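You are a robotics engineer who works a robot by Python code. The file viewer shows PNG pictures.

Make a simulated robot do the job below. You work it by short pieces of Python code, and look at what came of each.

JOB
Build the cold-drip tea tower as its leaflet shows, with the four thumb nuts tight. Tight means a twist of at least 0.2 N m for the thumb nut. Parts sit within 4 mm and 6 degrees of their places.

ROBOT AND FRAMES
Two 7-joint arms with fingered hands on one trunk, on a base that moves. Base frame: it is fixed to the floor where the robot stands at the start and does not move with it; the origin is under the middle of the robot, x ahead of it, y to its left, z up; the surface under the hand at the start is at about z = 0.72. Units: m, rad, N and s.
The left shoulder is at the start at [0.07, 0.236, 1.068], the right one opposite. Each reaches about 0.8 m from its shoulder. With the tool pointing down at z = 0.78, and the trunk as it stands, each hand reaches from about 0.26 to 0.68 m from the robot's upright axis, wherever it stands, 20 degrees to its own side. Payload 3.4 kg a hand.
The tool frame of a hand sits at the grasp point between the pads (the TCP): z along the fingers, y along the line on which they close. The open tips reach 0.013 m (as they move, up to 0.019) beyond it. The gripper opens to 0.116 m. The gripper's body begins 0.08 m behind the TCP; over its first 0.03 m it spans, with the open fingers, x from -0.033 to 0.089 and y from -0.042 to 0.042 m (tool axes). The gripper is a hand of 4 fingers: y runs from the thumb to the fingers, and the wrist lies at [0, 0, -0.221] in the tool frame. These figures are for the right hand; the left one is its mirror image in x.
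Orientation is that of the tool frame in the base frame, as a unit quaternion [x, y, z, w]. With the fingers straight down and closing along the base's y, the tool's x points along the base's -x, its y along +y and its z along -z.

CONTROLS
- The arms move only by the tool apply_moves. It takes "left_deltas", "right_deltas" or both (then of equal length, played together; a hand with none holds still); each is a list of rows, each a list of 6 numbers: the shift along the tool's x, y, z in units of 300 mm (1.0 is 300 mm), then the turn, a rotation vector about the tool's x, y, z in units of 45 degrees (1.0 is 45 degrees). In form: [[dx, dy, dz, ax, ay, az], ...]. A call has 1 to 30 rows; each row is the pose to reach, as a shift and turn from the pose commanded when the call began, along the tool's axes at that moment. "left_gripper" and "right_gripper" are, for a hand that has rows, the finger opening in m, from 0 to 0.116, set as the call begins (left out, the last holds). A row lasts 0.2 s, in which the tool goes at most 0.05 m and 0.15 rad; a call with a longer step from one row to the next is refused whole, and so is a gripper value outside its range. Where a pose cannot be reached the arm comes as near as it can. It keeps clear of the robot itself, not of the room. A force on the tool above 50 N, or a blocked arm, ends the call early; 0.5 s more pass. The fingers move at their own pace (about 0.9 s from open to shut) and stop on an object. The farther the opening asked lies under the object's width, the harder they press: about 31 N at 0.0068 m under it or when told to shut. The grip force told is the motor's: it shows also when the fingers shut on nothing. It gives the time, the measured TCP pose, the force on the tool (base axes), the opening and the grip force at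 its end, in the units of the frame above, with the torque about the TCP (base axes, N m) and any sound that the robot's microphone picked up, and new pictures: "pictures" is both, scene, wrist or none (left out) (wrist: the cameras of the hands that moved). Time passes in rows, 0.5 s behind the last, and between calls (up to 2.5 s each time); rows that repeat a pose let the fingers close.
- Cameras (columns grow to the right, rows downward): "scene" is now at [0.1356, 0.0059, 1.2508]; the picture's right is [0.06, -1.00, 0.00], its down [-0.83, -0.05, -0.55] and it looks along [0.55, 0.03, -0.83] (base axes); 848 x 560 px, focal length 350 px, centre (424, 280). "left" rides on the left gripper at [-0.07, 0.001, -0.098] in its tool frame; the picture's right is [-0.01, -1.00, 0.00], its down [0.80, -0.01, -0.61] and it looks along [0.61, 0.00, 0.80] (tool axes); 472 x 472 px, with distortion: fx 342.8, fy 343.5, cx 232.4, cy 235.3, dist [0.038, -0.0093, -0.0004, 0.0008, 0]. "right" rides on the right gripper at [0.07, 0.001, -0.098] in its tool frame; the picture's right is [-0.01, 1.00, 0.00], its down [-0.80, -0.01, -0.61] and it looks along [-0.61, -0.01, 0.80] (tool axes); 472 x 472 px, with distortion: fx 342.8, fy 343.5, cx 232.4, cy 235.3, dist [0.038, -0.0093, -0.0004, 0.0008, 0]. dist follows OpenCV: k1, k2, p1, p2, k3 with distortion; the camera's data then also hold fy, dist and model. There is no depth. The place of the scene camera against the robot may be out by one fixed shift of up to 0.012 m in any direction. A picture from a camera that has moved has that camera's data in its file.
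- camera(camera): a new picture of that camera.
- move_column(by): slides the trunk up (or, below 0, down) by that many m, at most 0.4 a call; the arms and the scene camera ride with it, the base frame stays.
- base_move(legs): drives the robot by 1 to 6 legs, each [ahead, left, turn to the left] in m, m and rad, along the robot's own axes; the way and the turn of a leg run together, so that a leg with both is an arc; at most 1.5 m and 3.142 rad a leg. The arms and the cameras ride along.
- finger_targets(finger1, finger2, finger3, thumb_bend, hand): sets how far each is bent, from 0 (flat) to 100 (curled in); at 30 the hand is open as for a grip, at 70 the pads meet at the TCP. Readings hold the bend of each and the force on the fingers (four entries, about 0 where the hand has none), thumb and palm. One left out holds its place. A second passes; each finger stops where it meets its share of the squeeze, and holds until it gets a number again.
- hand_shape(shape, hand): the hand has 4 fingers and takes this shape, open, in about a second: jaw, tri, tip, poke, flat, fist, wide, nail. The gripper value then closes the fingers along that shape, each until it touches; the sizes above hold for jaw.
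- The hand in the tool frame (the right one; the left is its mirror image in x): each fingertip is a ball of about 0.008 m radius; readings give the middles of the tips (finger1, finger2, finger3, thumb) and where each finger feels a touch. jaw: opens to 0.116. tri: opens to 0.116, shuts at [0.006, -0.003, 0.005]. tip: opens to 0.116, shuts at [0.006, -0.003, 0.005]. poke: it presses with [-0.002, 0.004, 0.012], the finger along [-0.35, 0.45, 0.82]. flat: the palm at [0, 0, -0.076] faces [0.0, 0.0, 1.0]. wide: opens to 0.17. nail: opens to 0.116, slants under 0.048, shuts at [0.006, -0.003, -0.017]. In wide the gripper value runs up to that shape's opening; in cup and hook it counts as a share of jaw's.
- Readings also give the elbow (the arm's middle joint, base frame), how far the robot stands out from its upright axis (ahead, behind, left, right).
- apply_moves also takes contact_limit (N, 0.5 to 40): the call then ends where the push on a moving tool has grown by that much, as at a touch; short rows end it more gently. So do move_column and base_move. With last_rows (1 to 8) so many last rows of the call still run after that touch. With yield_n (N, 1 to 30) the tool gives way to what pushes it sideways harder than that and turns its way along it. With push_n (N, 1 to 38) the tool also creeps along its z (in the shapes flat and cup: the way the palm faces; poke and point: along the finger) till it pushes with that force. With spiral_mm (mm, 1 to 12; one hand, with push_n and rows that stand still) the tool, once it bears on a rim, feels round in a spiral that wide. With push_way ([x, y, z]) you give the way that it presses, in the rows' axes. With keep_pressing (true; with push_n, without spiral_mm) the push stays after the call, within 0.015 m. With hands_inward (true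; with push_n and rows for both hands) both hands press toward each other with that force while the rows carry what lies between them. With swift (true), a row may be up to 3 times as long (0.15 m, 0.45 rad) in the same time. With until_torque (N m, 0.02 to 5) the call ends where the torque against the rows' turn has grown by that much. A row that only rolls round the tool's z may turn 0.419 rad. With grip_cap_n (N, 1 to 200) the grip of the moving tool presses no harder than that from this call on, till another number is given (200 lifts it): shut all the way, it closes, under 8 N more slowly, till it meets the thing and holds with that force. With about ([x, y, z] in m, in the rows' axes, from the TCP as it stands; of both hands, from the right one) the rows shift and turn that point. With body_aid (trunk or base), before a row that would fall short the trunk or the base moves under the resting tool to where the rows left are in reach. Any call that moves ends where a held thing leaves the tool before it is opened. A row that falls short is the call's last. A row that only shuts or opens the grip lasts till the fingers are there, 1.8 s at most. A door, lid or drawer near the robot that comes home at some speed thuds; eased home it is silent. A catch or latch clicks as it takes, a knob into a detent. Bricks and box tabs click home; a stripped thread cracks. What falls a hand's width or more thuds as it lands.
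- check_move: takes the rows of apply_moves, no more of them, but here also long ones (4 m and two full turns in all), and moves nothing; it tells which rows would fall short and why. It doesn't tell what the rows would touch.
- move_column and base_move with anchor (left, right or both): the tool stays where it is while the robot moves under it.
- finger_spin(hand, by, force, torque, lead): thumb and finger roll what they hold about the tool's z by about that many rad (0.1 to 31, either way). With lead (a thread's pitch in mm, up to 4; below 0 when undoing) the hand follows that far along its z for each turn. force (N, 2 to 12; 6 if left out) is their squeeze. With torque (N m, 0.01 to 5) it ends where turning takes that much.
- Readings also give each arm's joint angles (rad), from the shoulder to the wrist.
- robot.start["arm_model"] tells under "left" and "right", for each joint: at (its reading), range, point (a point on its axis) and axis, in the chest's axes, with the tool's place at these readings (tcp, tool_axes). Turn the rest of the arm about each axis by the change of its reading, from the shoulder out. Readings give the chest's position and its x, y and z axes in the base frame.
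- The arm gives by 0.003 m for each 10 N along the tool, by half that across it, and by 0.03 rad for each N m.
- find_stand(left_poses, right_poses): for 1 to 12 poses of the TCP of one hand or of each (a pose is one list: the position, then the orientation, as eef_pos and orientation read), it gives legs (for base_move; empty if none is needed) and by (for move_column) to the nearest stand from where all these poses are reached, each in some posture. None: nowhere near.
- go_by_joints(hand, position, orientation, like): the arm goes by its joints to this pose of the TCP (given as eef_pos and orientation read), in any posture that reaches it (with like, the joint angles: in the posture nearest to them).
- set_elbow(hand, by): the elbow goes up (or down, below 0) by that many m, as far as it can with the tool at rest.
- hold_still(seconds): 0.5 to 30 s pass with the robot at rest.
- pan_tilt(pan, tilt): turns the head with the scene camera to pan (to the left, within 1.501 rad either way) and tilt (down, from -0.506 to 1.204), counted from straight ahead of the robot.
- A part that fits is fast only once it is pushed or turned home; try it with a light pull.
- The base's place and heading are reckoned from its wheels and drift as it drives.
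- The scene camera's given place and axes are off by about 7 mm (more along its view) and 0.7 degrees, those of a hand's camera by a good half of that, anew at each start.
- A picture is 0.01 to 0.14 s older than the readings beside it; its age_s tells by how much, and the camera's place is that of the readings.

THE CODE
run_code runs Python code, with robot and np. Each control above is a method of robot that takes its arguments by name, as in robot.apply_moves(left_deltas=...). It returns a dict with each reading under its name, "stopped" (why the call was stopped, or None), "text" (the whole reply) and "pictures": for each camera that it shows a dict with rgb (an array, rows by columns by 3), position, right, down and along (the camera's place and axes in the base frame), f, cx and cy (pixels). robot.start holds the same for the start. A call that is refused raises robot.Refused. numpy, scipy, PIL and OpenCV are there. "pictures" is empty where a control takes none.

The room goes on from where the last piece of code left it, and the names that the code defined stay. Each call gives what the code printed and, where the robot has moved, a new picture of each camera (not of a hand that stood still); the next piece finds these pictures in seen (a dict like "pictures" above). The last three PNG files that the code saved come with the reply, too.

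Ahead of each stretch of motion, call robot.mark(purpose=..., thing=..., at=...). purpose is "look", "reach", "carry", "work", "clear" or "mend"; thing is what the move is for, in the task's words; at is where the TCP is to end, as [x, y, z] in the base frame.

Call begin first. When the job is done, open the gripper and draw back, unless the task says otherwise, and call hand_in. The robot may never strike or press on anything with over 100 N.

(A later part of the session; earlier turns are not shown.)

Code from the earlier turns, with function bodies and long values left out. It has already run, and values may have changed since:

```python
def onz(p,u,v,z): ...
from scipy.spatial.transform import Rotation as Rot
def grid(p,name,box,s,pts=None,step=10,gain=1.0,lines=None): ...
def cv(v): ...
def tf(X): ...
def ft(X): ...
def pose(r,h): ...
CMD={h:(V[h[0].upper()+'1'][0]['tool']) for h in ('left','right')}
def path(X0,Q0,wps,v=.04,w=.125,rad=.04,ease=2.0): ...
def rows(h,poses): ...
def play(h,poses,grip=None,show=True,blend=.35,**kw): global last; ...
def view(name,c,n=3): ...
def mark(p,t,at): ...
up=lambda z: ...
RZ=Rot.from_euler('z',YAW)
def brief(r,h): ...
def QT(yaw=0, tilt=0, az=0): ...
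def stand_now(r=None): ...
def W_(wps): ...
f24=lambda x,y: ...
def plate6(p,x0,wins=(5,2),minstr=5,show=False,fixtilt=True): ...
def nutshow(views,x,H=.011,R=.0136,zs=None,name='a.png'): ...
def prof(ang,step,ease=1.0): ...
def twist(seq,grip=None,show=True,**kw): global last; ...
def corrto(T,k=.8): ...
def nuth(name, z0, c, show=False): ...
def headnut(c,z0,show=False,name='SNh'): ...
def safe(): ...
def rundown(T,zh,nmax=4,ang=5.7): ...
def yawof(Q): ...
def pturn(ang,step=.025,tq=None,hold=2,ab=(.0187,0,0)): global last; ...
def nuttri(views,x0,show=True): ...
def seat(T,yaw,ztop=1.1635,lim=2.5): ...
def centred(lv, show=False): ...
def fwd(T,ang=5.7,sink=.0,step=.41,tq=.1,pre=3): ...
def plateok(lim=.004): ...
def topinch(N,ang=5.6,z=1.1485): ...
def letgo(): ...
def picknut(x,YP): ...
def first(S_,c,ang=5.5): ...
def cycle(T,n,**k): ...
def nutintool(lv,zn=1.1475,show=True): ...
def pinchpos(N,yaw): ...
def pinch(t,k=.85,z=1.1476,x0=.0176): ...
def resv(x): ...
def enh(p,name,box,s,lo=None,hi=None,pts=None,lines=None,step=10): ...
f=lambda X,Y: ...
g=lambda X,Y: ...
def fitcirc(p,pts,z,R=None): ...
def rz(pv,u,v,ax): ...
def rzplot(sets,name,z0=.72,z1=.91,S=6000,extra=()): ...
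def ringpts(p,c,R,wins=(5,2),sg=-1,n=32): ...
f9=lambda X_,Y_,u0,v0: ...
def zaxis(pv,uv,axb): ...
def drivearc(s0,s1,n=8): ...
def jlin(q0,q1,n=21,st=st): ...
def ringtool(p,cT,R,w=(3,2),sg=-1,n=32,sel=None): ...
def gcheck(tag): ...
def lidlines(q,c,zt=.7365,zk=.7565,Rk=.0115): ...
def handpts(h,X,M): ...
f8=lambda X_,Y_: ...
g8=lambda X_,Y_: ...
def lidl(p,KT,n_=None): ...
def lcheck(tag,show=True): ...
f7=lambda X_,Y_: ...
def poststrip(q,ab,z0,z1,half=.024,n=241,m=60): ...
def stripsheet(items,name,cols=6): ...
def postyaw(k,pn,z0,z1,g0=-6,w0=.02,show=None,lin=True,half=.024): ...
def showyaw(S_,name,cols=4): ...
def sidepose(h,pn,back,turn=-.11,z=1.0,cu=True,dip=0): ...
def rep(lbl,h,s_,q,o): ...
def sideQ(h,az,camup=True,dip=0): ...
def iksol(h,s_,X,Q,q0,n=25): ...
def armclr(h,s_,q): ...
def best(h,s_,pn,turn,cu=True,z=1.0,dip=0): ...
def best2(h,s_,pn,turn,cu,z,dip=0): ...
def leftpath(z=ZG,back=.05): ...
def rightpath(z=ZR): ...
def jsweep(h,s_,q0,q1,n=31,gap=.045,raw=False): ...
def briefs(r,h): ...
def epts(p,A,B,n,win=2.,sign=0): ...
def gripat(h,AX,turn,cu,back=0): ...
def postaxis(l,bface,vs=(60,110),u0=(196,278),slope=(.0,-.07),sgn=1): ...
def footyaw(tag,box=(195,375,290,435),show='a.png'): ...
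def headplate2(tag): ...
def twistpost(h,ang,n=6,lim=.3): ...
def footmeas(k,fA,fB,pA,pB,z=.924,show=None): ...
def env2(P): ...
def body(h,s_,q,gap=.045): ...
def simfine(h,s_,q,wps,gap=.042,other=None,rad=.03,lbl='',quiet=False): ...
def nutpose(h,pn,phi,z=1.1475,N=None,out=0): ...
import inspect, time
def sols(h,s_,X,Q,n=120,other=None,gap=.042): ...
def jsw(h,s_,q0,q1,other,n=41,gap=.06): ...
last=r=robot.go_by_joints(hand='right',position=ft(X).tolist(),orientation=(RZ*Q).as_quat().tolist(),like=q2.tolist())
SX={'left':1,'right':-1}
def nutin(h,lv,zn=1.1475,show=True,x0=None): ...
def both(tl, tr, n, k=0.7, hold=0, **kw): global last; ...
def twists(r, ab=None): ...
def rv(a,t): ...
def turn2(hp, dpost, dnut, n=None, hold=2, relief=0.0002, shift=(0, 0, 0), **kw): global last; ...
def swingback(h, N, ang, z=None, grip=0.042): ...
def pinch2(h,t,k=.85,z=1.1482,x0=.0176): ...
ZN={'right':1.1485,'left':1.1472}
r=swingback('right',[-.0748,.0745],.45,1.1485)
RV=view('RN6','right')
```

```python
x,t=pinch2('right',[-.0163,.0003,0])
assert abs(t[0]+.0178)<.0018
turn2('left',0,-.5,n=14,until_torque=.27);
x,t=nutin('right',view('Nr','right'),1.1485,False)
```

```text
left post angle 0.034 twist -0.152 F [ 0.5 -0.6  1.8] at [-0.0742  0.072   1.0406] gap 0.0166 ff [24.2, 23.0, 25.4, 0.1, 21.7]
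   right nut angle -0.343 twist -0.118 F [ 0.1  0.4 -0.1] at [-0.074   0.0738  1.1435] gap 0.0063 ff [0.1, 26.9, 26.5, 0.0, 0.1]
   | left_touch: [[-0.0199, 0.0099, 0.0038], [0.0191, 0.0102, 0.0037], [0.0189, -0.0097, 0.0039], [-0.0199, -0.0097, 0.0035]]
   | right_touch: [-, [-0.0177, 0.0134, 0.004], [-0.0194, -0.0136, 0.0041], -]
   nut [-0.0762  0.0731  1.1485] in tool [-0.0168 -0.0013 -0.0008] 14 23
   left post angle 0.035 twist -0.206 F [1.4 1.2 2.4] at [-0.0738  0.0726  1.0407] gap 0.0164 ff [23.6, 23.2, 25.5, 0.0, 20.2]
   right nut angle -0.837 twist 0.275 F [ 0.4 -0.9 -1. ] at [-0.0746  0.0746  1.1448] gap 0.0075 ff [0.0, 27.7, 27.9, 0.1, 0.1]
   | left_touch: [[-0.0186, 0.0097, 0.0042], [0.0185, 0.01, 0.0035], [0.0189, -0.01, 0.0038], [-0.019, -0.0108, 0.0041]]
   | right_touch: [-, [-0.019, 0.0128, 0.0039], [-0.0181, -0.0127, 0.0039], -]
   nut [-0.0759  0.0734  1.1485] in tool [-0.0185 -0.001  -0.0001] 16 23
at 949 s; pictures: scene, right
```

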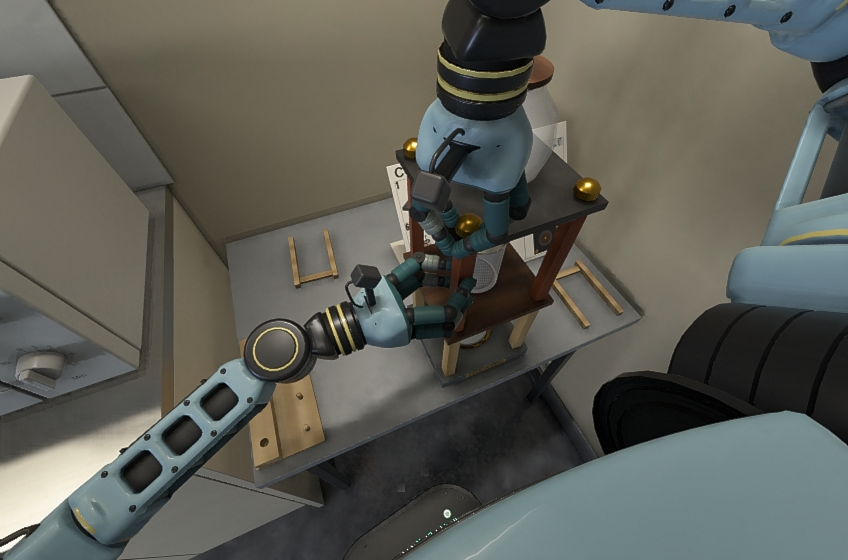

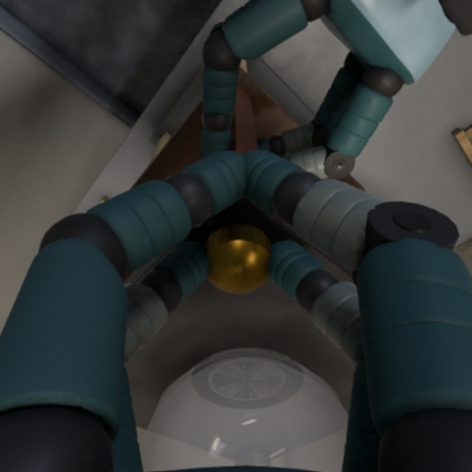

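```python
turn2('left',0,-.08,n=4,hold=2,until_torque=.08); print(last['right_ft_torque'],last['right_wrist_force'],last.get('right_mean force'))
```

```text
left post angle 0.032 twist -0.144 F [0.9 0.1 1.9] at [-0.0741  0.0725  1.0405] gap 0.0165 ff [24.0, 22.8, 25.5, 0.0, 20.6]
   right nut angle -0.911 twist 0.353 F [ 1.2 -0.   0.6] at [-0.0738  0.075   1.1446] gap 0.0075 ff [0.0, 28.9, 27.9, 0.0, 0.1]
   | left_touch: [[-0.019, 0.0105, 0.0034], [0.0189, 0.0092, 0.0037], [0.0192, -0.0104, 0.004], [-0.0187, -0.0105, 0.0041]]
   | right_touch: [-, [-0.0194, 0.0123, 0.0038], [-0.0184, -0.0131, 0.0033], -]
[-0.05, -0.02, 0.37] [1.5, 0.7, 0.6] [1.14, -0.17, 0.65]
at 953 s; pictures: scene, right
```

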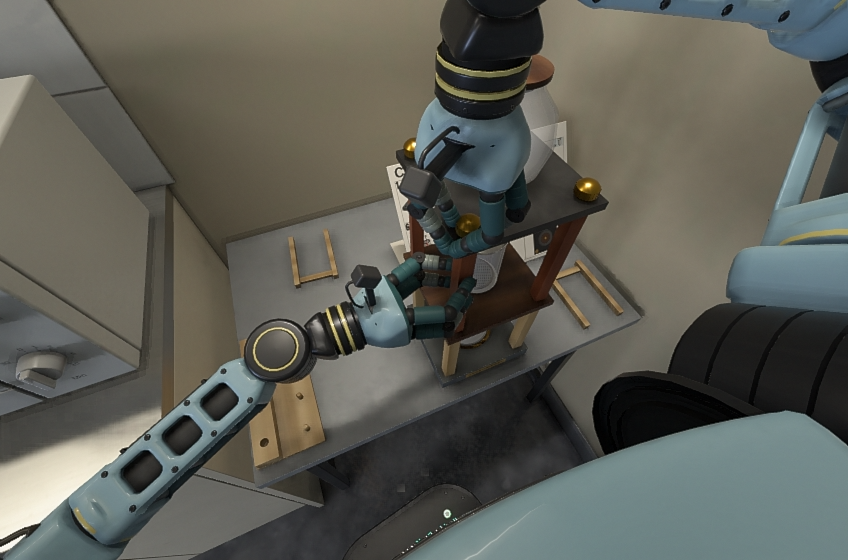

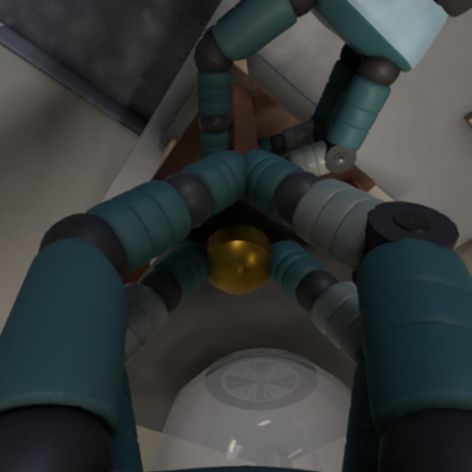

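```python
def play2(P,**kw):
    global last
    n=max(len(p) for p in P.values()); P={h:p+[p[-1]]*(n-len(p)) for h,p in P.items()}; assert n<=30,n
    a={h+'_deltas':rows(h,p) for h,p in P.items()}; t=robot.check_move(**a)['text']
    if 'every row' not in t.split('\n')[0]: raise RuntimeError(t)
    last=r=robot.apply_moves(**a,**kw)
    for h,ps in P.items():
        X,Q=pose(r,h); Xc,Qc=ps[-1]
        CMD[h]=(X,Q) if r['stopped'] or np.linalg.norm(X-Xc)>.006 else (Xc+.35*(X-Xc),Rot.concatenate([Qc,Q]).mean(weights=[.65,.35]))
    return r
def release2(hp,back=.055,turn=-.11,lift=.042,extra=None):
    hn='left' if hp=='right' else 'right'
    X,Q=CMD[hn]; pn_=[(X+up(.0005),Q),(X+up(.0015),Q),(X+up(.003),Q)]+path(X+up(.003),Q,[(X+up(lift),Q)],v=.014,ease=1)
    X,Q=CMD[hp]; z=RZ.inv().apply(Q.apply([0,0,1])); t0=np.arctan2(z[1],z[0])-(-np.pi/2 if hp=='left' else np.pi/2); Q1=Rot.from_euler('z',turn-t0)*Q
    pp=[(X,Q)]*3+path(X,Q,[(X-Q.apply([0,0,back]),Q1)],v=.016,w=.05,ease=1)
    return play2({hn:pn_,hp:pp},**{hn+'_gripper':.042,hp+'_gripper':.042})
sD=stand_now(); qL=np.array(last['left_joint angles']); qR=np.array(last['right_joint angles'])
simfine('left',sD,qL,[sidepose('left','NL',.055,-.11,1.039)],gap=.042)
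mark('clear','thumb nut (near left) and its upper post',CMD['right'][0]+up(.042))
r=release2('left'); briefs(r,'left'); brief(r,'right')
RV=view('RN7','right',n=5); lv=view('LN7','left',n=5); headplate2('m6')
for z0,z1 in((.94,.98),(.98,1.02),(1.02,1.06)): print(np.round(postyaw('RN7','NL',z0,z1,g0=-3,lin=False),1))
```

```text
err 0.000 jl 0.672 plates 0.052 posts 0.006 cyl 0.055 [ 0.65  0.41 -1.12  1.77  2.19 -0.73  0.19] E [-0.24  0.59  1.02]
left t 956.2 tab [-0.077   0.1287  1.0405] turn -0.115 dip 0.001 roll -0.004 F [-0.3 -0.2  0.7] T [-0.01 -0.   -0.02] gap 0.0433 ff [0.0, 0.0, 0.0, 0.0, 0.1, 0.1]
   q [0.658, 0.408, -1.127, 1.801, 2.164, -0.707, 0.229] elbow [-0.24   0.595  1.018] chest 1.2167 stopped None
right t 956.2 tab [-0.086   0.0895  1.1904] lean [0.003 0.001] yaw -0.921 F [0.0, 0.0, -0.2] T [0.0, 0.0, -0.04] gap 0.0431 ff [0.1, 0.1, 0.1, 0.0, 0.0, 0.0]
   q [2.433, 1.061, -1.768, 2.206, 2.236, -1.773, 0.67] elbow(tab) [-0.182 -0.191  1.337] chest [-0.013, 0.3003, 1.2167]
plate6 [-0.0019  0.0014  1.133   0.0065] [0, 5, 20, 11] 6
   plate moved [-0.0013  0.0021  0.0018  0.0021]
[-3.1 19.4  1. ]
[-2.7 19.6  0.9]
[-2.  19.7  0.8]
at 956 s; pictures: scene, right, left
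```

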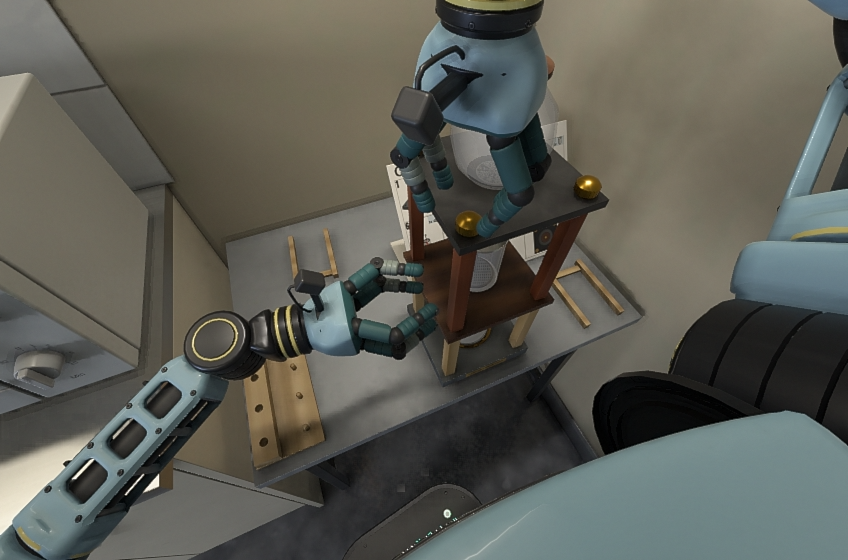

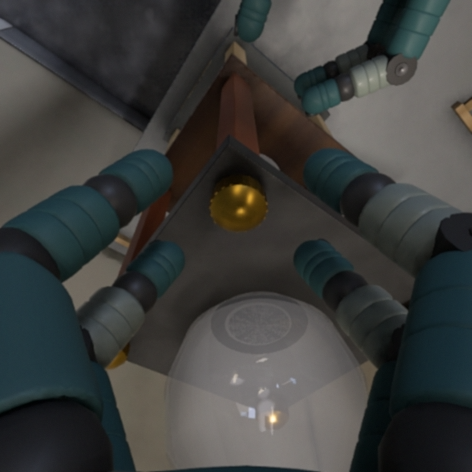

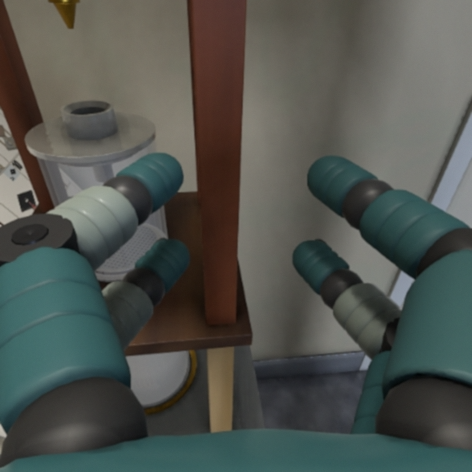

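```python
sD=stand_now(); qL=np.array(last['left_joint angles']); qR=np.array(last['right_joint angles'])
wL=[sidepose('left','FL',.055,-.12,1.039),sidepose('left','FL',.03,-.12,1.039)]
q1=simfine('left',sD,qL,wL,gap=.042,lbl='L'); q2=simfine('left',sD,q1,[sidepose('left','FL',0,-.12,1.039)],gap=.042,lbl='L in'); q3=simfine('left',sD,q2,[sidepose('left','FL',0,.08,1.039)],gap=.02,lbl='L twist')
PL,RL,_=body('left',sD,q2,.042)
for ph in(-.45,-.35):
  wR=[((-.045,.14,1.195),QT(-1.45)),((.06,.135,1.195),QT(-2.15)),nutpose('right','FL',ph,1.185,out=.002)]
  a=simfine('right',sD,qR,wR,gap=.042,other=(PL,RL),lbl='R'); b=simfine('right',sD,a,[nutpose('right','FL',ph,1.1485)],gap=.042,other=(PL,RL),lbl='R down')
  for p2 in(.3,.55,.7): b=simfine('right',sD,b,[nutpose('right','FL',p2,1.1485)],gap=.027,other=(PL,RL),lbl='R turn %.2f'%p2,)
  P,R_,_=body('right',sD,b,.027); print((env2(P)['globe']-R_).round(3)[:26])
```

```text
L err 0.000 jl 0.349 counter 0.060 plates 0.055 posts 0.018 handle 0.057 [ 0.94 -0.05 -1.    0.85  2.31 -1.11 -0.04] E [-0.16  0.48  1.07]
   L in err 0.000 jl 0.268 plates 0.054 posts 0.010 cyl 0.046 [ 0.95 -0.13 -1.01  0.79  2.31 -1.08 -0.05] E [-0.16  0.46  1.08]
   L twist err 0.000 jl 0.356 plates 0.053 posts -0.001 cyl 0.047 [ 0.83  0.02 -1.05  1.16  2.22 -0.74  0.08] E [-0.18  0.49  1.04]
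   R err 0.000 jl 0.255 plates 0.041 posts 0.045 globe 0.032 arm 0.054 [ 2.4   0.7  -2.16  1.51  2.17 -1.63  2.02] E [-0.14 -0.12  1.37]
   R down err 0.000 jl 0.379 plates 0.004 posts 0.012 globe 0.025 arm 0.047 [ 2.37  0.74 -2.19  1.59  2.13 -1.55  2.05] E [-0.14 -0.13  1.36]
   R turn 0.30 err 0.000 jl 0.392 plates 0.004 posts 0.007 globe 0.028 arm 0.044 [ 2.31  0.76 -2.09  1.63  2.08 -1.59  1.37] E [-0.13 -0.13  1.35]
   R turn 0.55 err 0.000 jl 0.409 plates 0.004 posts 0.008 globe 0.021 arm 0.045 [ 2.29  0.78 -2.06  1.65  2.07 -1.6   1.14] E [-0.13 -0.13  1.35]
   R turn 0.70 err 0.000 jl 0.401 plates 0.004 posts 0.009 globe 0.014 arm 0.050 [ 2.28  0.79 -2.04  1.66  2.06 -1.61  1.  ] E [-0.13 -0.13  1.35]
[0.2   0.18  0.163 0.147 0.133 0.123 0.114 0.107 0.104 0.106 0.106 0.085 0.072 0.057 0.045 0.038 0.04  0.051 0.071 0.092 0.057 0.054 0.043 0.115 0.107 0.036]
   R err 0.000 jl 0.255 plates 0.041 posts 0.045 globe 0.035 arm 0.054 [ 2.39  0.7  -2.14  1.51  2.16 -1.64  1.93] E [-0.14 -0.12  1.37]
   R down err 0.000 jl 0.395 plates 0.004 posts 0.011 globe 0.029 arm 0.045 [ 2.36  0.74 -2.17  1.59  2.12 -1.56  1.96] E [-0.14 -0.13  1.36]
   R turn 0.30 err 0.000 jl 0.407 plates 0.004 posts 0.007 globe 0.030 arm 0.044 [ 2.31  0.76 -2.08  1.63  2.08 -1.59  1.37] E [-0.13 -0.13  1.35]
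   R turn 0.55 err 0.000 jl 0.408 plates 0.004 posts 0.008 globe 0.021 arm 0.045 [ 2.29  0.78 -2.05  1.65  2.07 -1.6   1.14] E [-0.13 -0.13  1.35]
   R turn 0.70 err 0.000 jl 0.400 plates 0.004 posts 0.009 globe 0.014 arm 0.050 [ 2.28  0.79 -2.04  1.66  2.06 -1.61  1.  ] E [-0.13 -0.13  1.35]
[0.2   0.18  0.163 0.147 0.133 0.123 0.114 0.107 0.104 0.106 0.106 0.085 0.072 0.057 0.045 0.038 0.04  0.051 0.071 0.092 0.057 0.054 0.043 0.115 0.107 0.036]
at 956 s; pictures: none, as the robot has not moved
```

```python
wR=[((-.045,.14,1.195),QT(-1.45)),((.06,.135,1.195),QT(-2.15)),nutpose('right','FL',-.4,1.185,out=.002)]
mark('mend','thumb nut (far left), to square its upper post',ft(wR[-1][0]))
pr=path(*CMD['right'],W_(wR),v=.025,w=.125,rad=.03); pl=path(*CMD['left'],W_(wL),v=.014,rad=.02); print(len(pr),len(pl))
r=play2({'left':pl,'right':pr}); briefs(r,'left'); brief(r,'right')
RV=view('RF0','right',n=5); lv=view('LF0','left',n=5); x,t=nutin('right',RV,zn=1.148,x0=[.075,.075])
for z0,z1 in((.94,.98),(.98,1.02),(1.02,1.06)): print(np.round(postyaw('RF0','FL',z0,z1,g0=-6,lin=False),1))
```

```text
17 15
left t 960.2 tab [0.0817 0.1085 1.0395] turn -0.114 dip -0.001 roll 0.003 F [-0.8  0.1 -0.6] T [-0.01 -0.02 -0.01] gap 0.0433 ff [0.0, 0.1, 0.1, 0.0, 0.0, 0.0]
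   q [0.939, -0.061, -0.972, 0.85, 2.286, -1.115, -0.033] elbow [-0.161  0.479  1.07 ] chest 1.217 stopped None
right t 960.2 tab [0.0942 0.0812 1.1859] lean [ 0.003 -0.005] yaw -2.760 F [-0.1, -0.1, -0.9] T [0.0, 0.0, -0.02] gap 0.0431 ff [0.0, 0.0, 0.1, 0.0, 0.1, 0.0]
   q [2.389, 0.71, -2.128, 1.511, 2.147, -1.648, 1.986] elbow(tab) [-0.138 -0.115  1.372] chest [-0.0109, 0.301, 1.217]
   nut [0.0773 0.0743 1.148 ] in tool [-0.0187  0.0001  0.0369] 23 24
[-3.4 20.8  1. ]
[-4.2 20.6  0.9]
[-4.6 20.4  0.7]
at 960 s; pictures: scene, right, left, q.png, a.png
```

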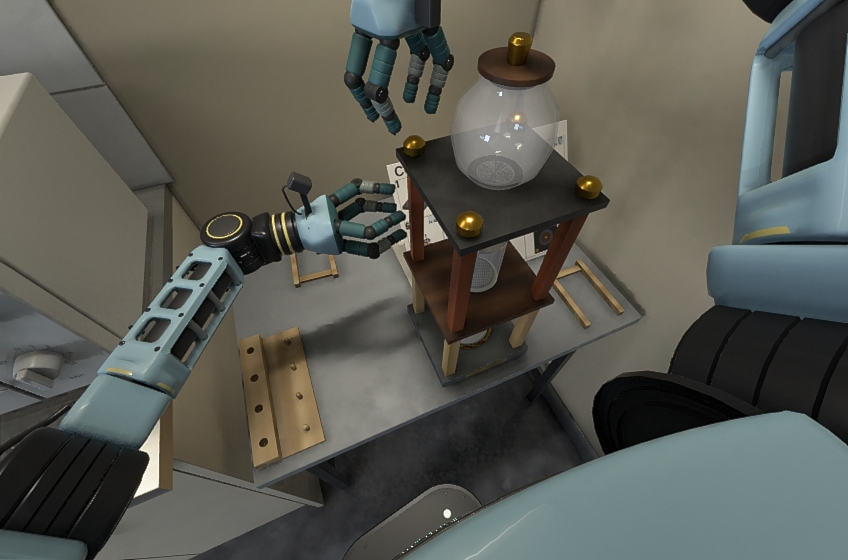

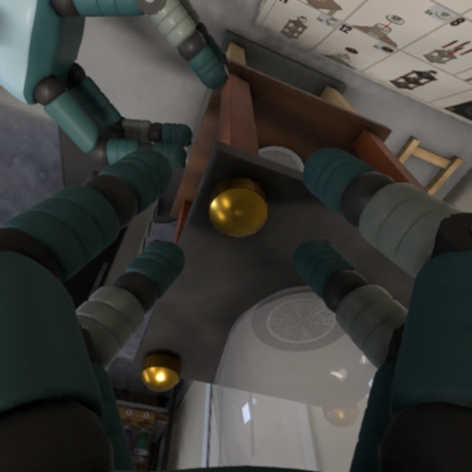

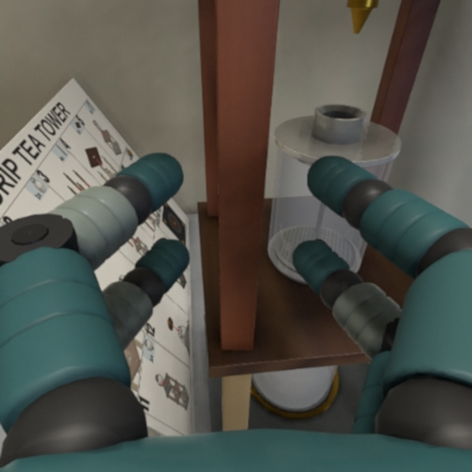

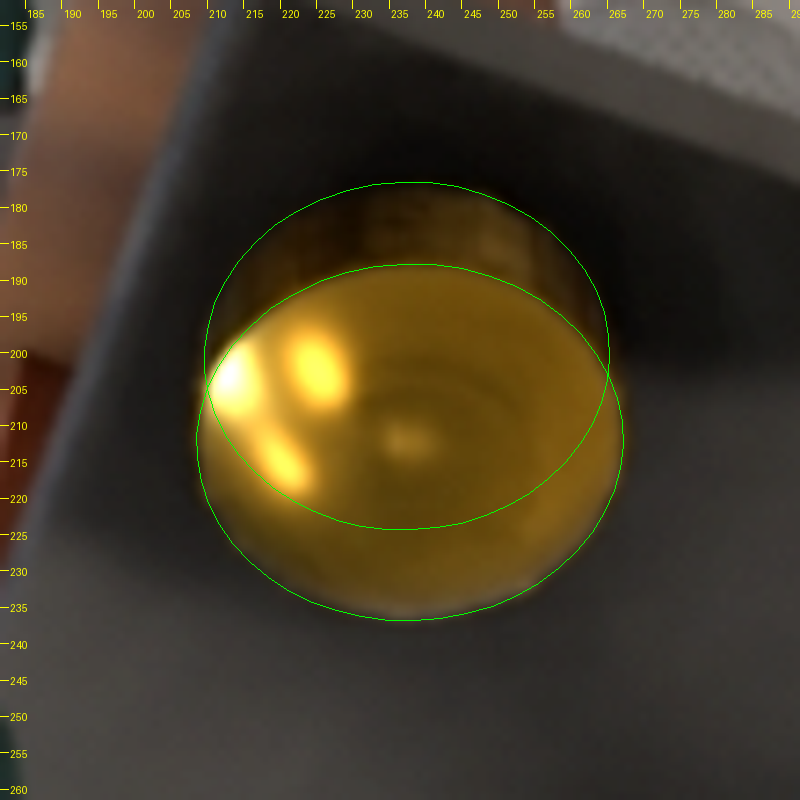

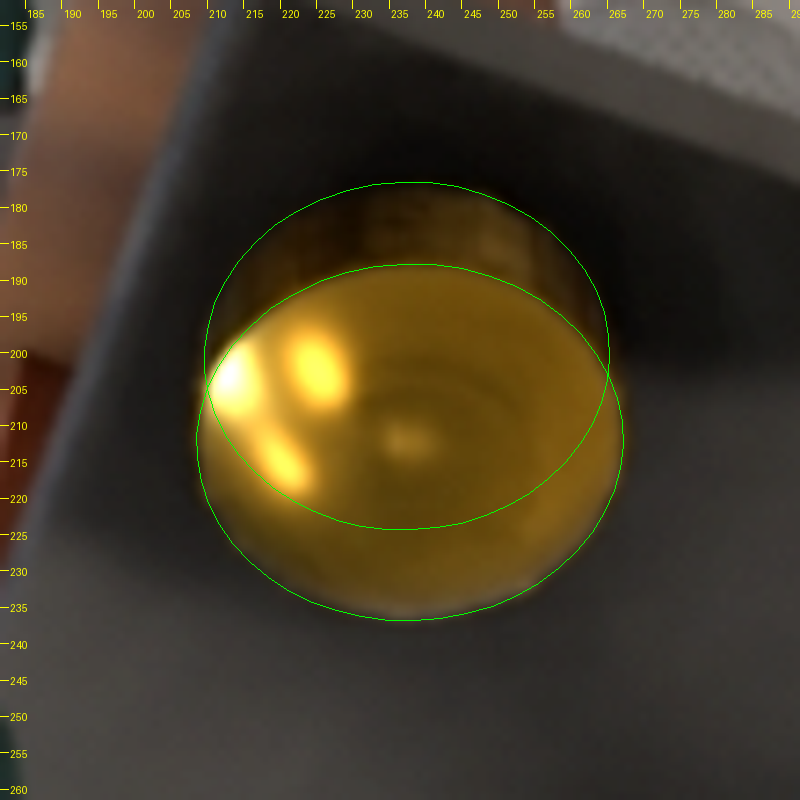

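```python
headplate2('m7')
grid(lv,'a.png',(190,315,300,385),10,gain=1.8,step=5)
grid(RV,'b.png',(200,55,280,165),9,gain=1.8,step=5)
postaxis(lv,.0825,vs=(40,100),u0=(217,281),slope=(.01,-.085))
footmeas('LF0',(224,349),(250,349.5),(215,364),(330,355))
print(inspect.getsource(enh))
```

```text
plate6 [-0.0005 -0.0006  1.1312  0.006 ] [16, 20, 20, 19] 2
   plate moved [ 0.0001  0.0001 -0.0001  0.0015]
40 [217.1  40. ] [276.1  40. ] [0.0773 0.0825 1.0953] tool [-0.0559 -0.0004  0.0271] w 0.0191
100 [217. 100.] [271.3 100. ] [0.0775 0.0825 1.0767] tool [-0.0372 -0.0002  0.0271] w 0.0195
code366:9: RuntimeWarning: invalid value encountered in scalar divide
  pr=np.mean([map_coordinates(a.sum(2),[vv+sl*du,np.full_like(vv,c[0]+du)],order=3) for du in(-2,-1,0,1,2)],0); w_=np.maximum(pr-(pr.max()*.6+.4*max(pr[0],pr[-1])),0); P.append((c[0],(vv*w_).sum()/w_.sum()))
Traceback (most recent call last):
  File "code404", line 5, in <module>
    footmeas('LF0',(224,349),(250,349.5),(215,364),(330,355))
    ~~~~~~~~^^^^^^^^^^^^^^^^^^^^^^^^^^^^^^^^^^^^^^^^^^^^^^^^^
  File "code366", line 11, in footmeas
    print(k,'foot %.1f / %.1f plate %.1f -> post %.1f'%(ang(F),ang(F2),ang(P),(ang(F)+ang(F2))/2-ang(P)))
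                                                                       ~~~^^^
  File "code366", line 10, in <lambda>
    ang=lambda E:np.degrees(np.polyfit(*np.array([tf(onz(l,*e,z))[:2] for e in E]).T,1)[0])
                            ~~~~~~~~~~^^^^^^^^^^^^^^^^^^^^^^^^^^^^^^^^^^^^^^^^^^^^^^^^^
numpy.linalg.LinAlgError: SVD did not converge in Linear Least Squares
at 960 s; pictures: a.png, b.png
```

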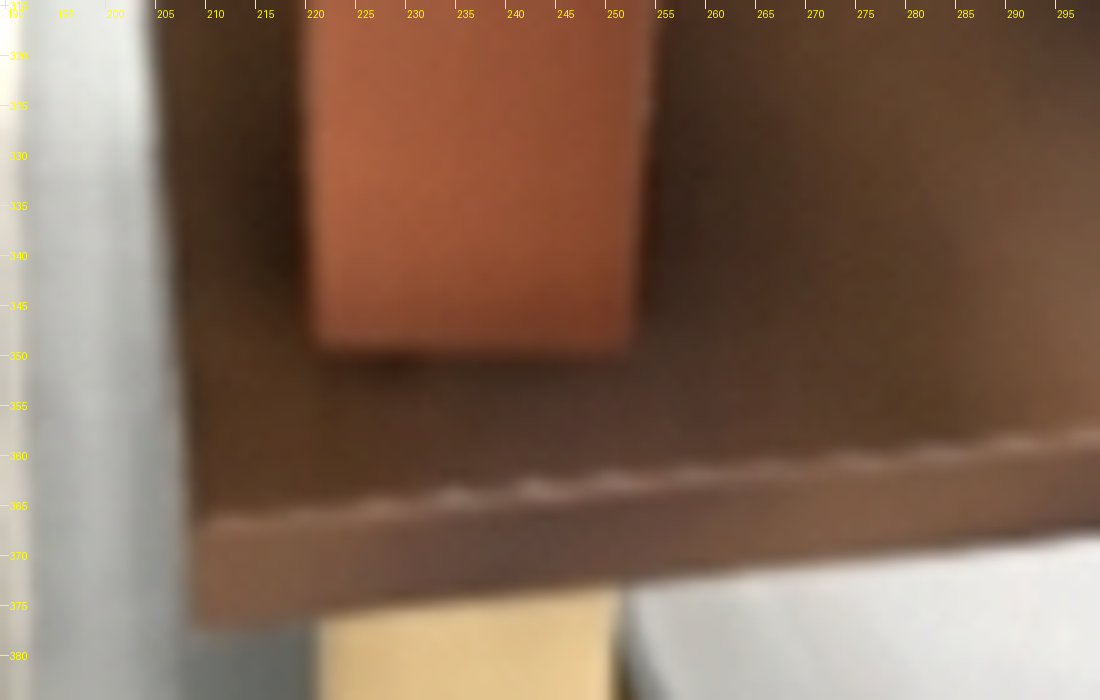

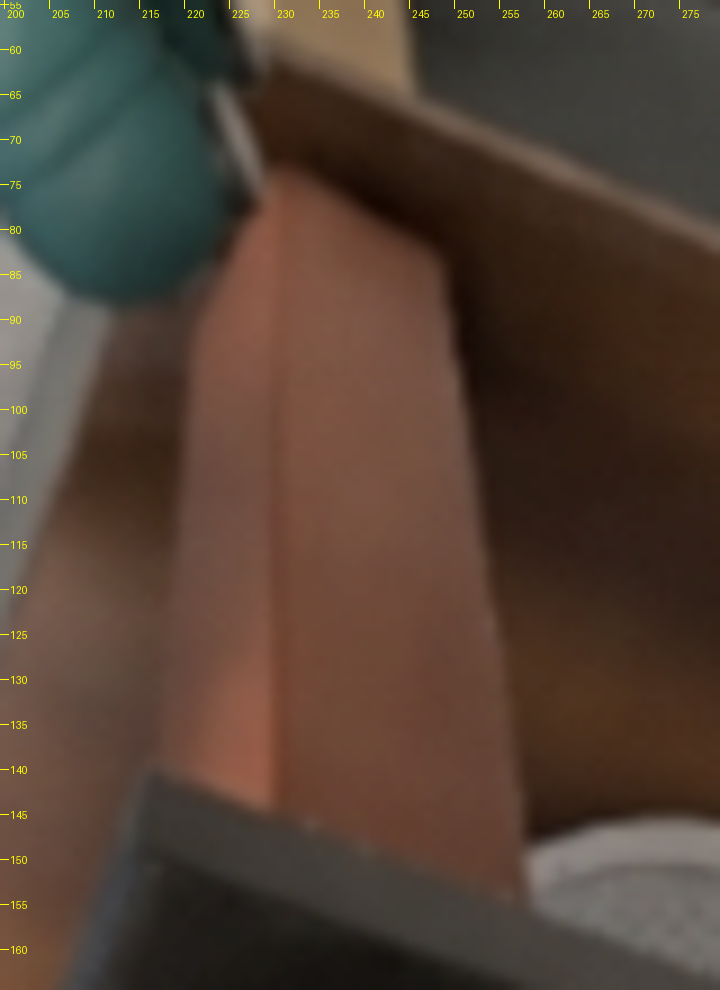

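```python
f_=tf(onz(lv,237,349.3,.924)); print('foot face',f_, 'NL foot before',tf(onz(cv('LN0'),233.5,402.5,.924)))
X,Q=CMD['left']; tl=(X+Q.apply([0,-.0003,.0326]),Q)
X,Q=CMD['right']; Xm,Qm=pose(last,'right'); d=Qm.apply([t[0]+.0172,t[1]+.0002,0]); d[2]=1.1497-Xm[2]; tr=(X+d,Q)
mark('mend','thumb nut (far left) and its upper post',tr[0])
r=both(tl,tr,6); briefs(r,'left'); brief(r,'right')
RV=view('RF1','right'); x,t=nutin('right',RV,zn=1.148,x0=x); lv=view('LF1','left'); postaxis(lv,.0825,vs=(40,100),u0=(208,292),slope=(.02,-.11))
```

```text
foot face [0.0772 0.0818 0.924 ] NL foot before [-0.0733  0.0825  0.924 ]
left t 961.9 tab [0.0759 0.0769 1.0407] turn -0.116 dip -0.003 roll 0.003 F [0.3 0.1 0.2] T [ 0.01  0.02 -0.01] gap 0.0433 ff [0.0, 0.1, 0.0, 0.0, 0.0, 0.0]
   q [0.948, -0.15, -0.976, 0.787, 2.265, -1.082, -0.045] elbow [-0.159  0.454  1.073] chest 1.2166 stopped None
right t 961.9 tab [0.0941 0.08   1.1491] lean [ 0.003 -0.003] yaw -2.758 F [-0.2, 0.3, -0.2] T [0.02, 0.03, 0.0] gap 0.0431 ff [0.1, 0.0, 0.0, 0.1, 0.0, 0.1]
   q [2.363, 0.744, -2.173, 1.59, 2.117, -1.56, 2.005] elbow(tab) [-0.135 -0.124  1.36 ] chest [-0.011, 0.3006, 1.2166]
   nut [0.0777 0.0748 1.148 ] in tool [-0.0169 -0.0014  0.0001] 18 24
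40 [208.9  40. ] [289.1  40. ] [0.0768 0.0825 1.1016] tool [-0.0606  0.0004 -0.0059] w 0.0193
100 [210.2 100. ] [283. 100.] [0.0769 0.0825 1.0878] tool [-0.0468  0.0004 -0.0059] w 0.0194
at 962 s; pictures: scene, right, left, q.png, a.png
```

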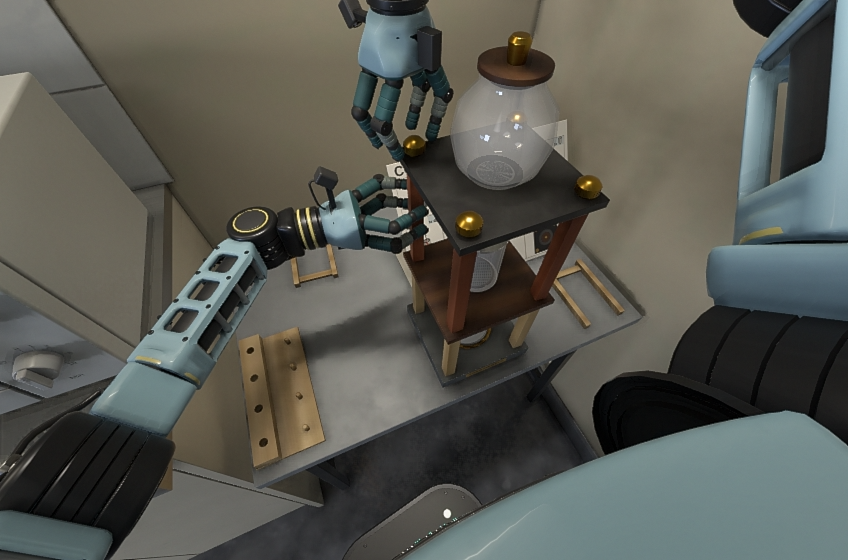

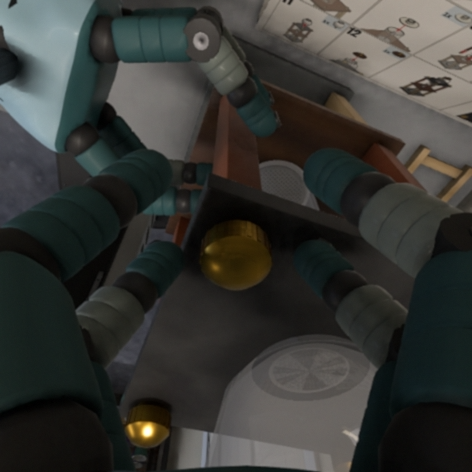

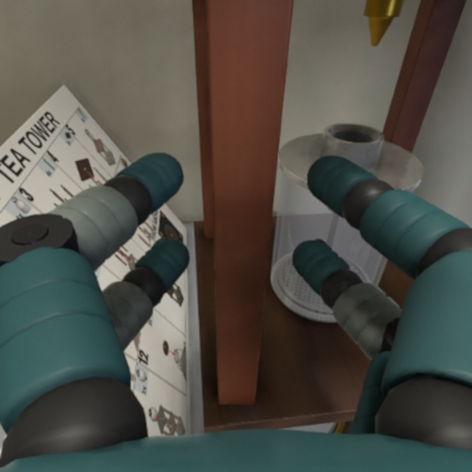

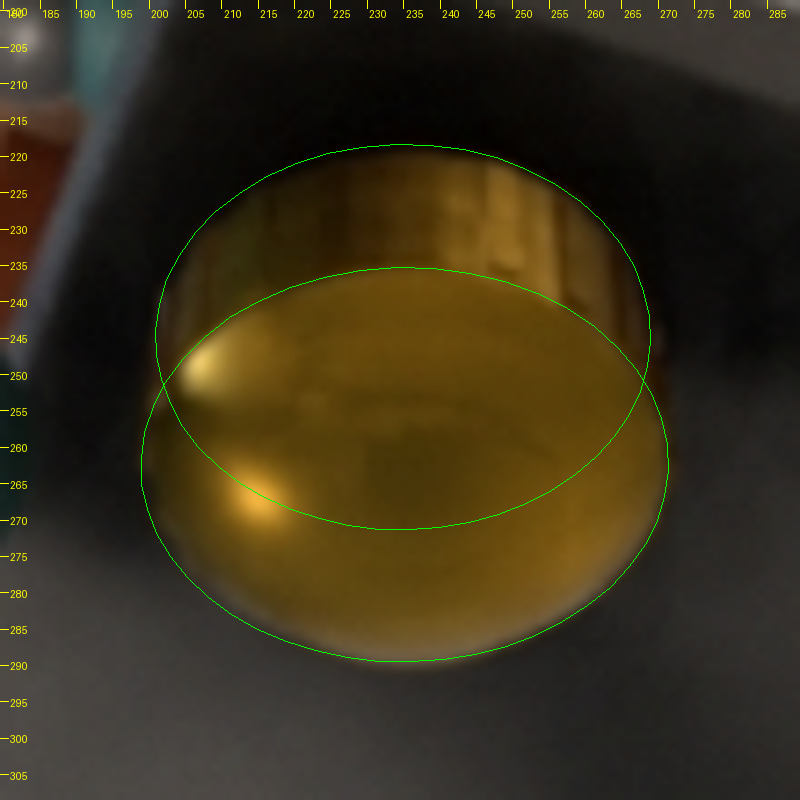

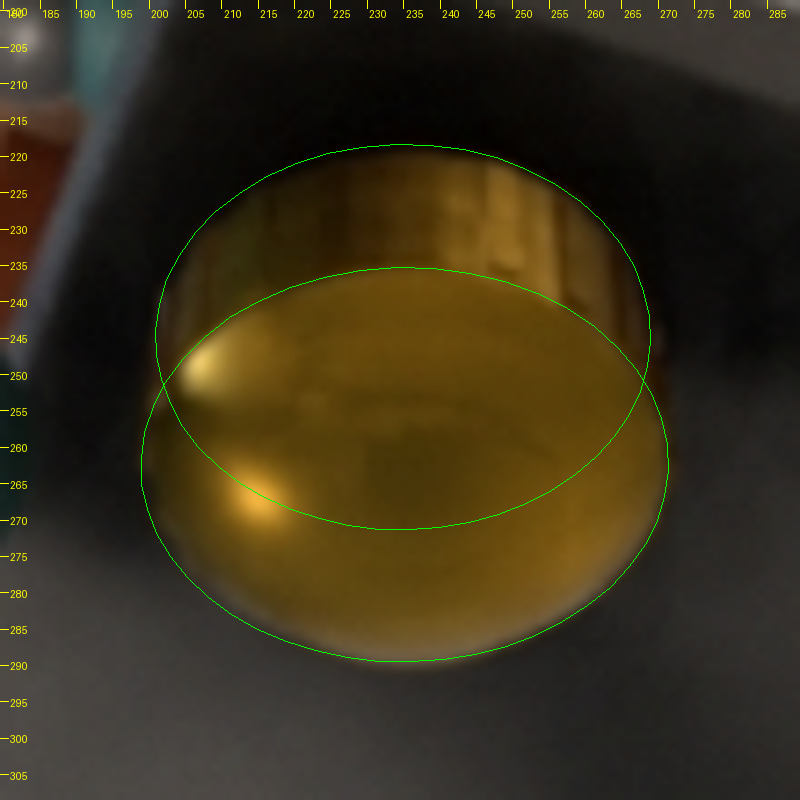

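```python
X,Q=CMD['left']; pl=[(X+Q.apply([0,.0004,0]),Q)]*9
X,Q=CMD['right']; pr=[(X+Q.apply([.0003,-.001,.0006]),Q)]*9
r=play2({'left':pl,'right':pr},left_gripper=0.0,right_gripper=0.0); twists(r)
x,t=nutin('right',view('Nr','right'),1.1485,False,x0=x)
assert abs(t[0]+.0175)<.002 and np.linalg.norm(r['right_wrist_force'])<4 and np.linalg.norm(r['left_wrist_force'])<4
mark('mend','thumb nut (far left), slackened and retightened',CMD['right'][0])
turn2('left',.05,.55,n=14); x,t=nutin('right',view('Nr','right'),1.1485,False,x0=x)
```

```text
left post angle -0.115 twist 0.057 F [ 0.7 -0.3  0.2] at [0.0754 0.0749 1.0377] gap 0.0167 ff [22.2, 22.5, 20.9, 0.1, 21.4]
   right nut angle -2.756 twist -0.027 F [-0.3  0.1 -0.1] at [0.0771 0.074  1.145 ] gap 0.0068 ff [0.0, 26.5, 27.9, 0.0, 0.1]
   | left_touch: [[-0.0193, 0.0096, 0.0046], [0.019, 0.0104, 0.0036], [0.0187, -0.0099, 0.0043], [-0.0197, -0.01, 0.0044]]
   | right_touch: [-, [-0.0185, 0.0136, 0.0044], [-0.0183, -0.0131, 0.0037], -]
   nut [0.0782 0.0748 1.1485] in tool [-0.017   0.0003 -0.0002] 17 24
   left post angle -0.073 twist -0.090 F [-0.2 -2.3  0.3] at [0.075  0.0753 1.0378] gap 0.0166 ff [22.7, 23.5, 22.9, 0.1, 22.9]
   right nut angle -2.210 twist -0.091 F [-0.5  1.9  2.5] at [0.0759 0.0743 1.1452] gap 0.0068 ff [0.1, 27.8, 29.1, 0.0, 0.0]
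   | left_touch: [[-0.0187, 0.0105, 0.0039], [0.0191, 0.0096, 0.0038], [0.0189, -0.0103, 0.0042], [-0.0186, -0.0099, 0.0044]]
   | right_touch: [-, [-0.0181, 0.0131, 0.0042], [-0.0191, -0.0132, 0.0041], -]
   nut [0.0775 0.0745 1.1485] in tool [-0.0176  0.0009 -0.0009] 11 22
at 970 s; pictures: scene, right, left
```

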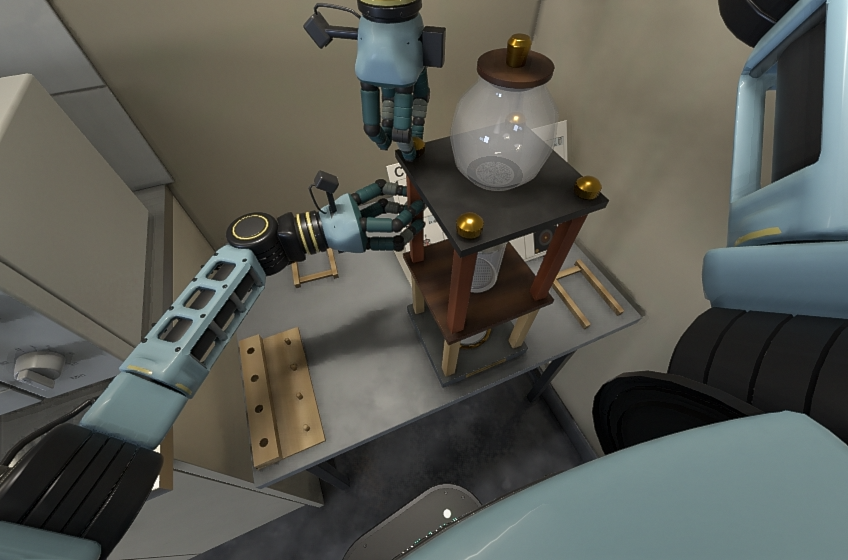

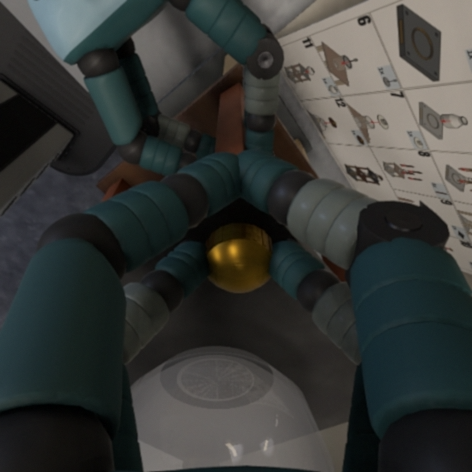

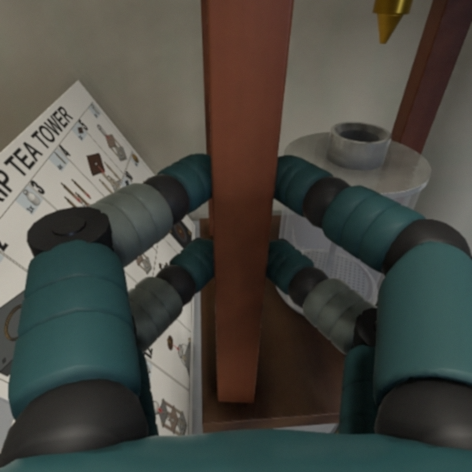

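```python
turn2('left',.115,.38,n=11); x,t=nutin('right',view('Nr','right'),1.1485,False,x0=x)
lv=view('LF2','left',n=5); grid(lv,'a.png',(190,370,300,440),10,gain=1.8,step=5); headplate2('m8');
```

```text
left post angle 0.038 twist -0.162 F [-1.9  0.2  0.2] at [0.0748 0.0734 1.0395] gap 0.0167 ff [22.4, 23.9, 25.3, 0.1, 23.1]
   right nut angle -1.829 twist -0.037 F [ 1.2  1.  -1.2] at [0.0757 0.0745 1.1447] gap 0.0068 ff [0.1, 28.7, 27.3, 0.0, 0.0]
   | left_touch: [[-0.0191, 0.0112, 0.0038], [0.019, 0.0102, 0.0035], [0.0184, -0.0099, 0.0041], [-0.0178, -0.0089, 0.0046]]
   | right_touch: [-, [-0.0178, 0.0131, 0.004], [-0.0197, -0.0131, 0.0043], -]
   nut [0.0762 0.0757 1.1485] in tool [-0.0178  0.0007 -0.0001] 15 23
plate6 [-0.0006 -0.0003  1.1313  0.0181] [16, 20, 20, 18] 1
   plate moved [-0.      0.0003  0.0001  0.0137]
at 980 s; pictures: scene, right, left, a.png
```

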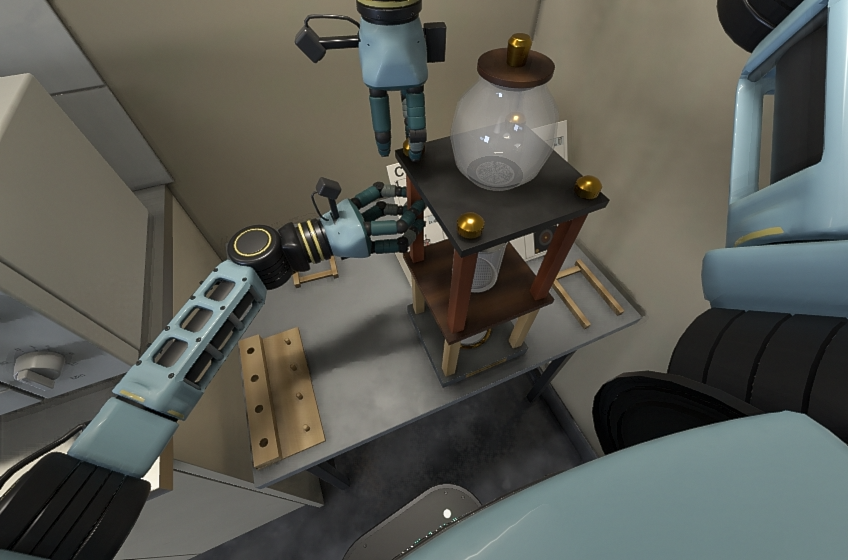

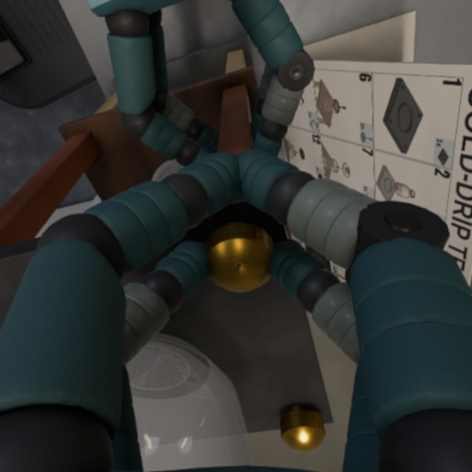

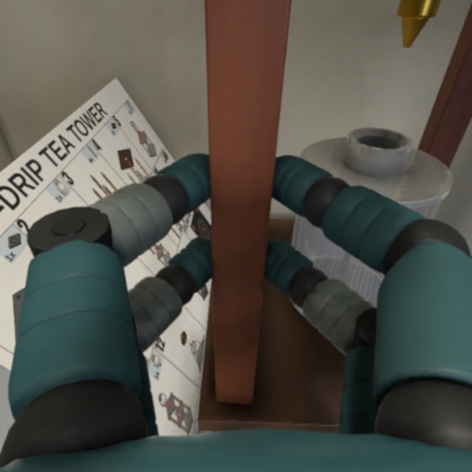

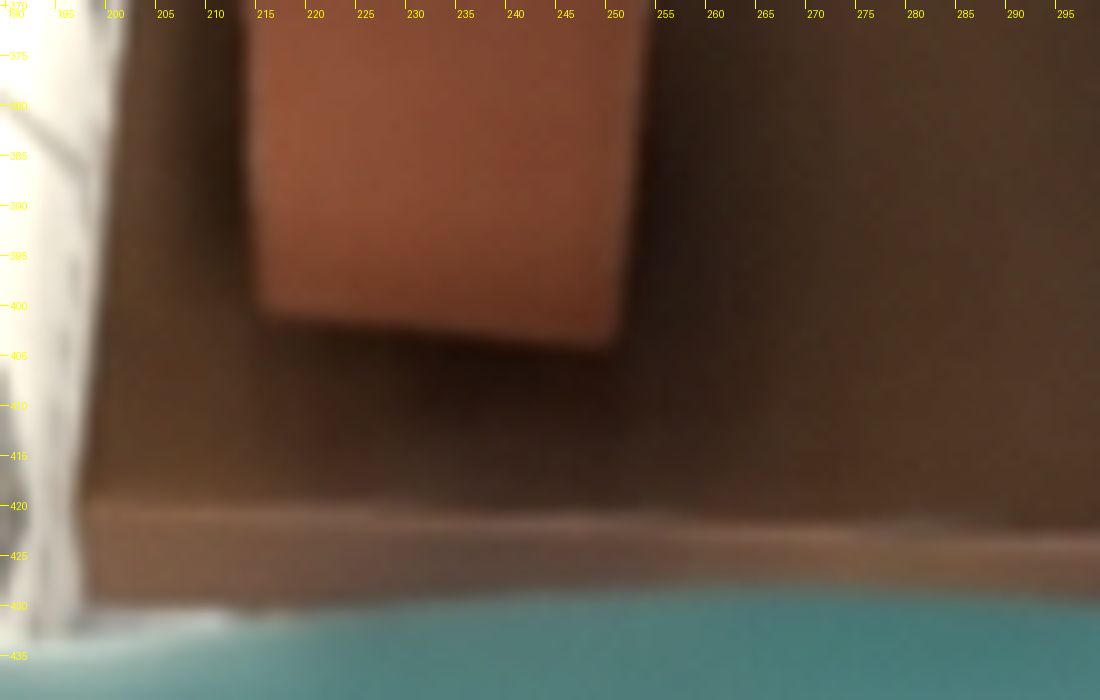

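```python
turn2('left',.09,.08,n=5); x,t=nutin('right',view('Nr','right'),1.1485,False,x0=x)
lv=view('LF3','left',n=5); grid(lv,'a.png',(190,370,300,440),10,gain=1.8,step=5); headplate2('m9');
```

```text
left post angle 0.132 twist -0.243 F [ 3.5 -2.1  0. ] at [0.0751 0.0731 1.0396] gap 0.0167 ff [23.6, 24.6, 24.8, 0.1, 20.2]
   right nut angle -1.752 twist -0.054 F [-4.3  2.  -1.7] at [0.0767 0.0741 1.145 ] gap 0.0068 ff [0.1, 26.3, 30.9, 0.0, 0.0]
   | left_touch: [[-0.0185, 0.011, 0.0037], [0.0193, 0.0116, 0.0047], [0.0187, -0.0094, 0.0045], [-0.0191, -0.0099, 0.0042]]
   | right_touch: [-, [-0.0176, 0.0127, 0.0041], [-0.0191, -0.0133, 0.0037], -]
   nut [0.0769 0.0756 1.1485] in tool [-0.0174  0.0005 -0.0004] 15 23
plate6 [-0.0045  0.0065  1.1384  0.0313] [0, 17, 20, 18] 0
   plate moved [-0.0039  0.0072  0.0071  0.0268]
at 989 s; pictures: scene, right, left, a.png
```

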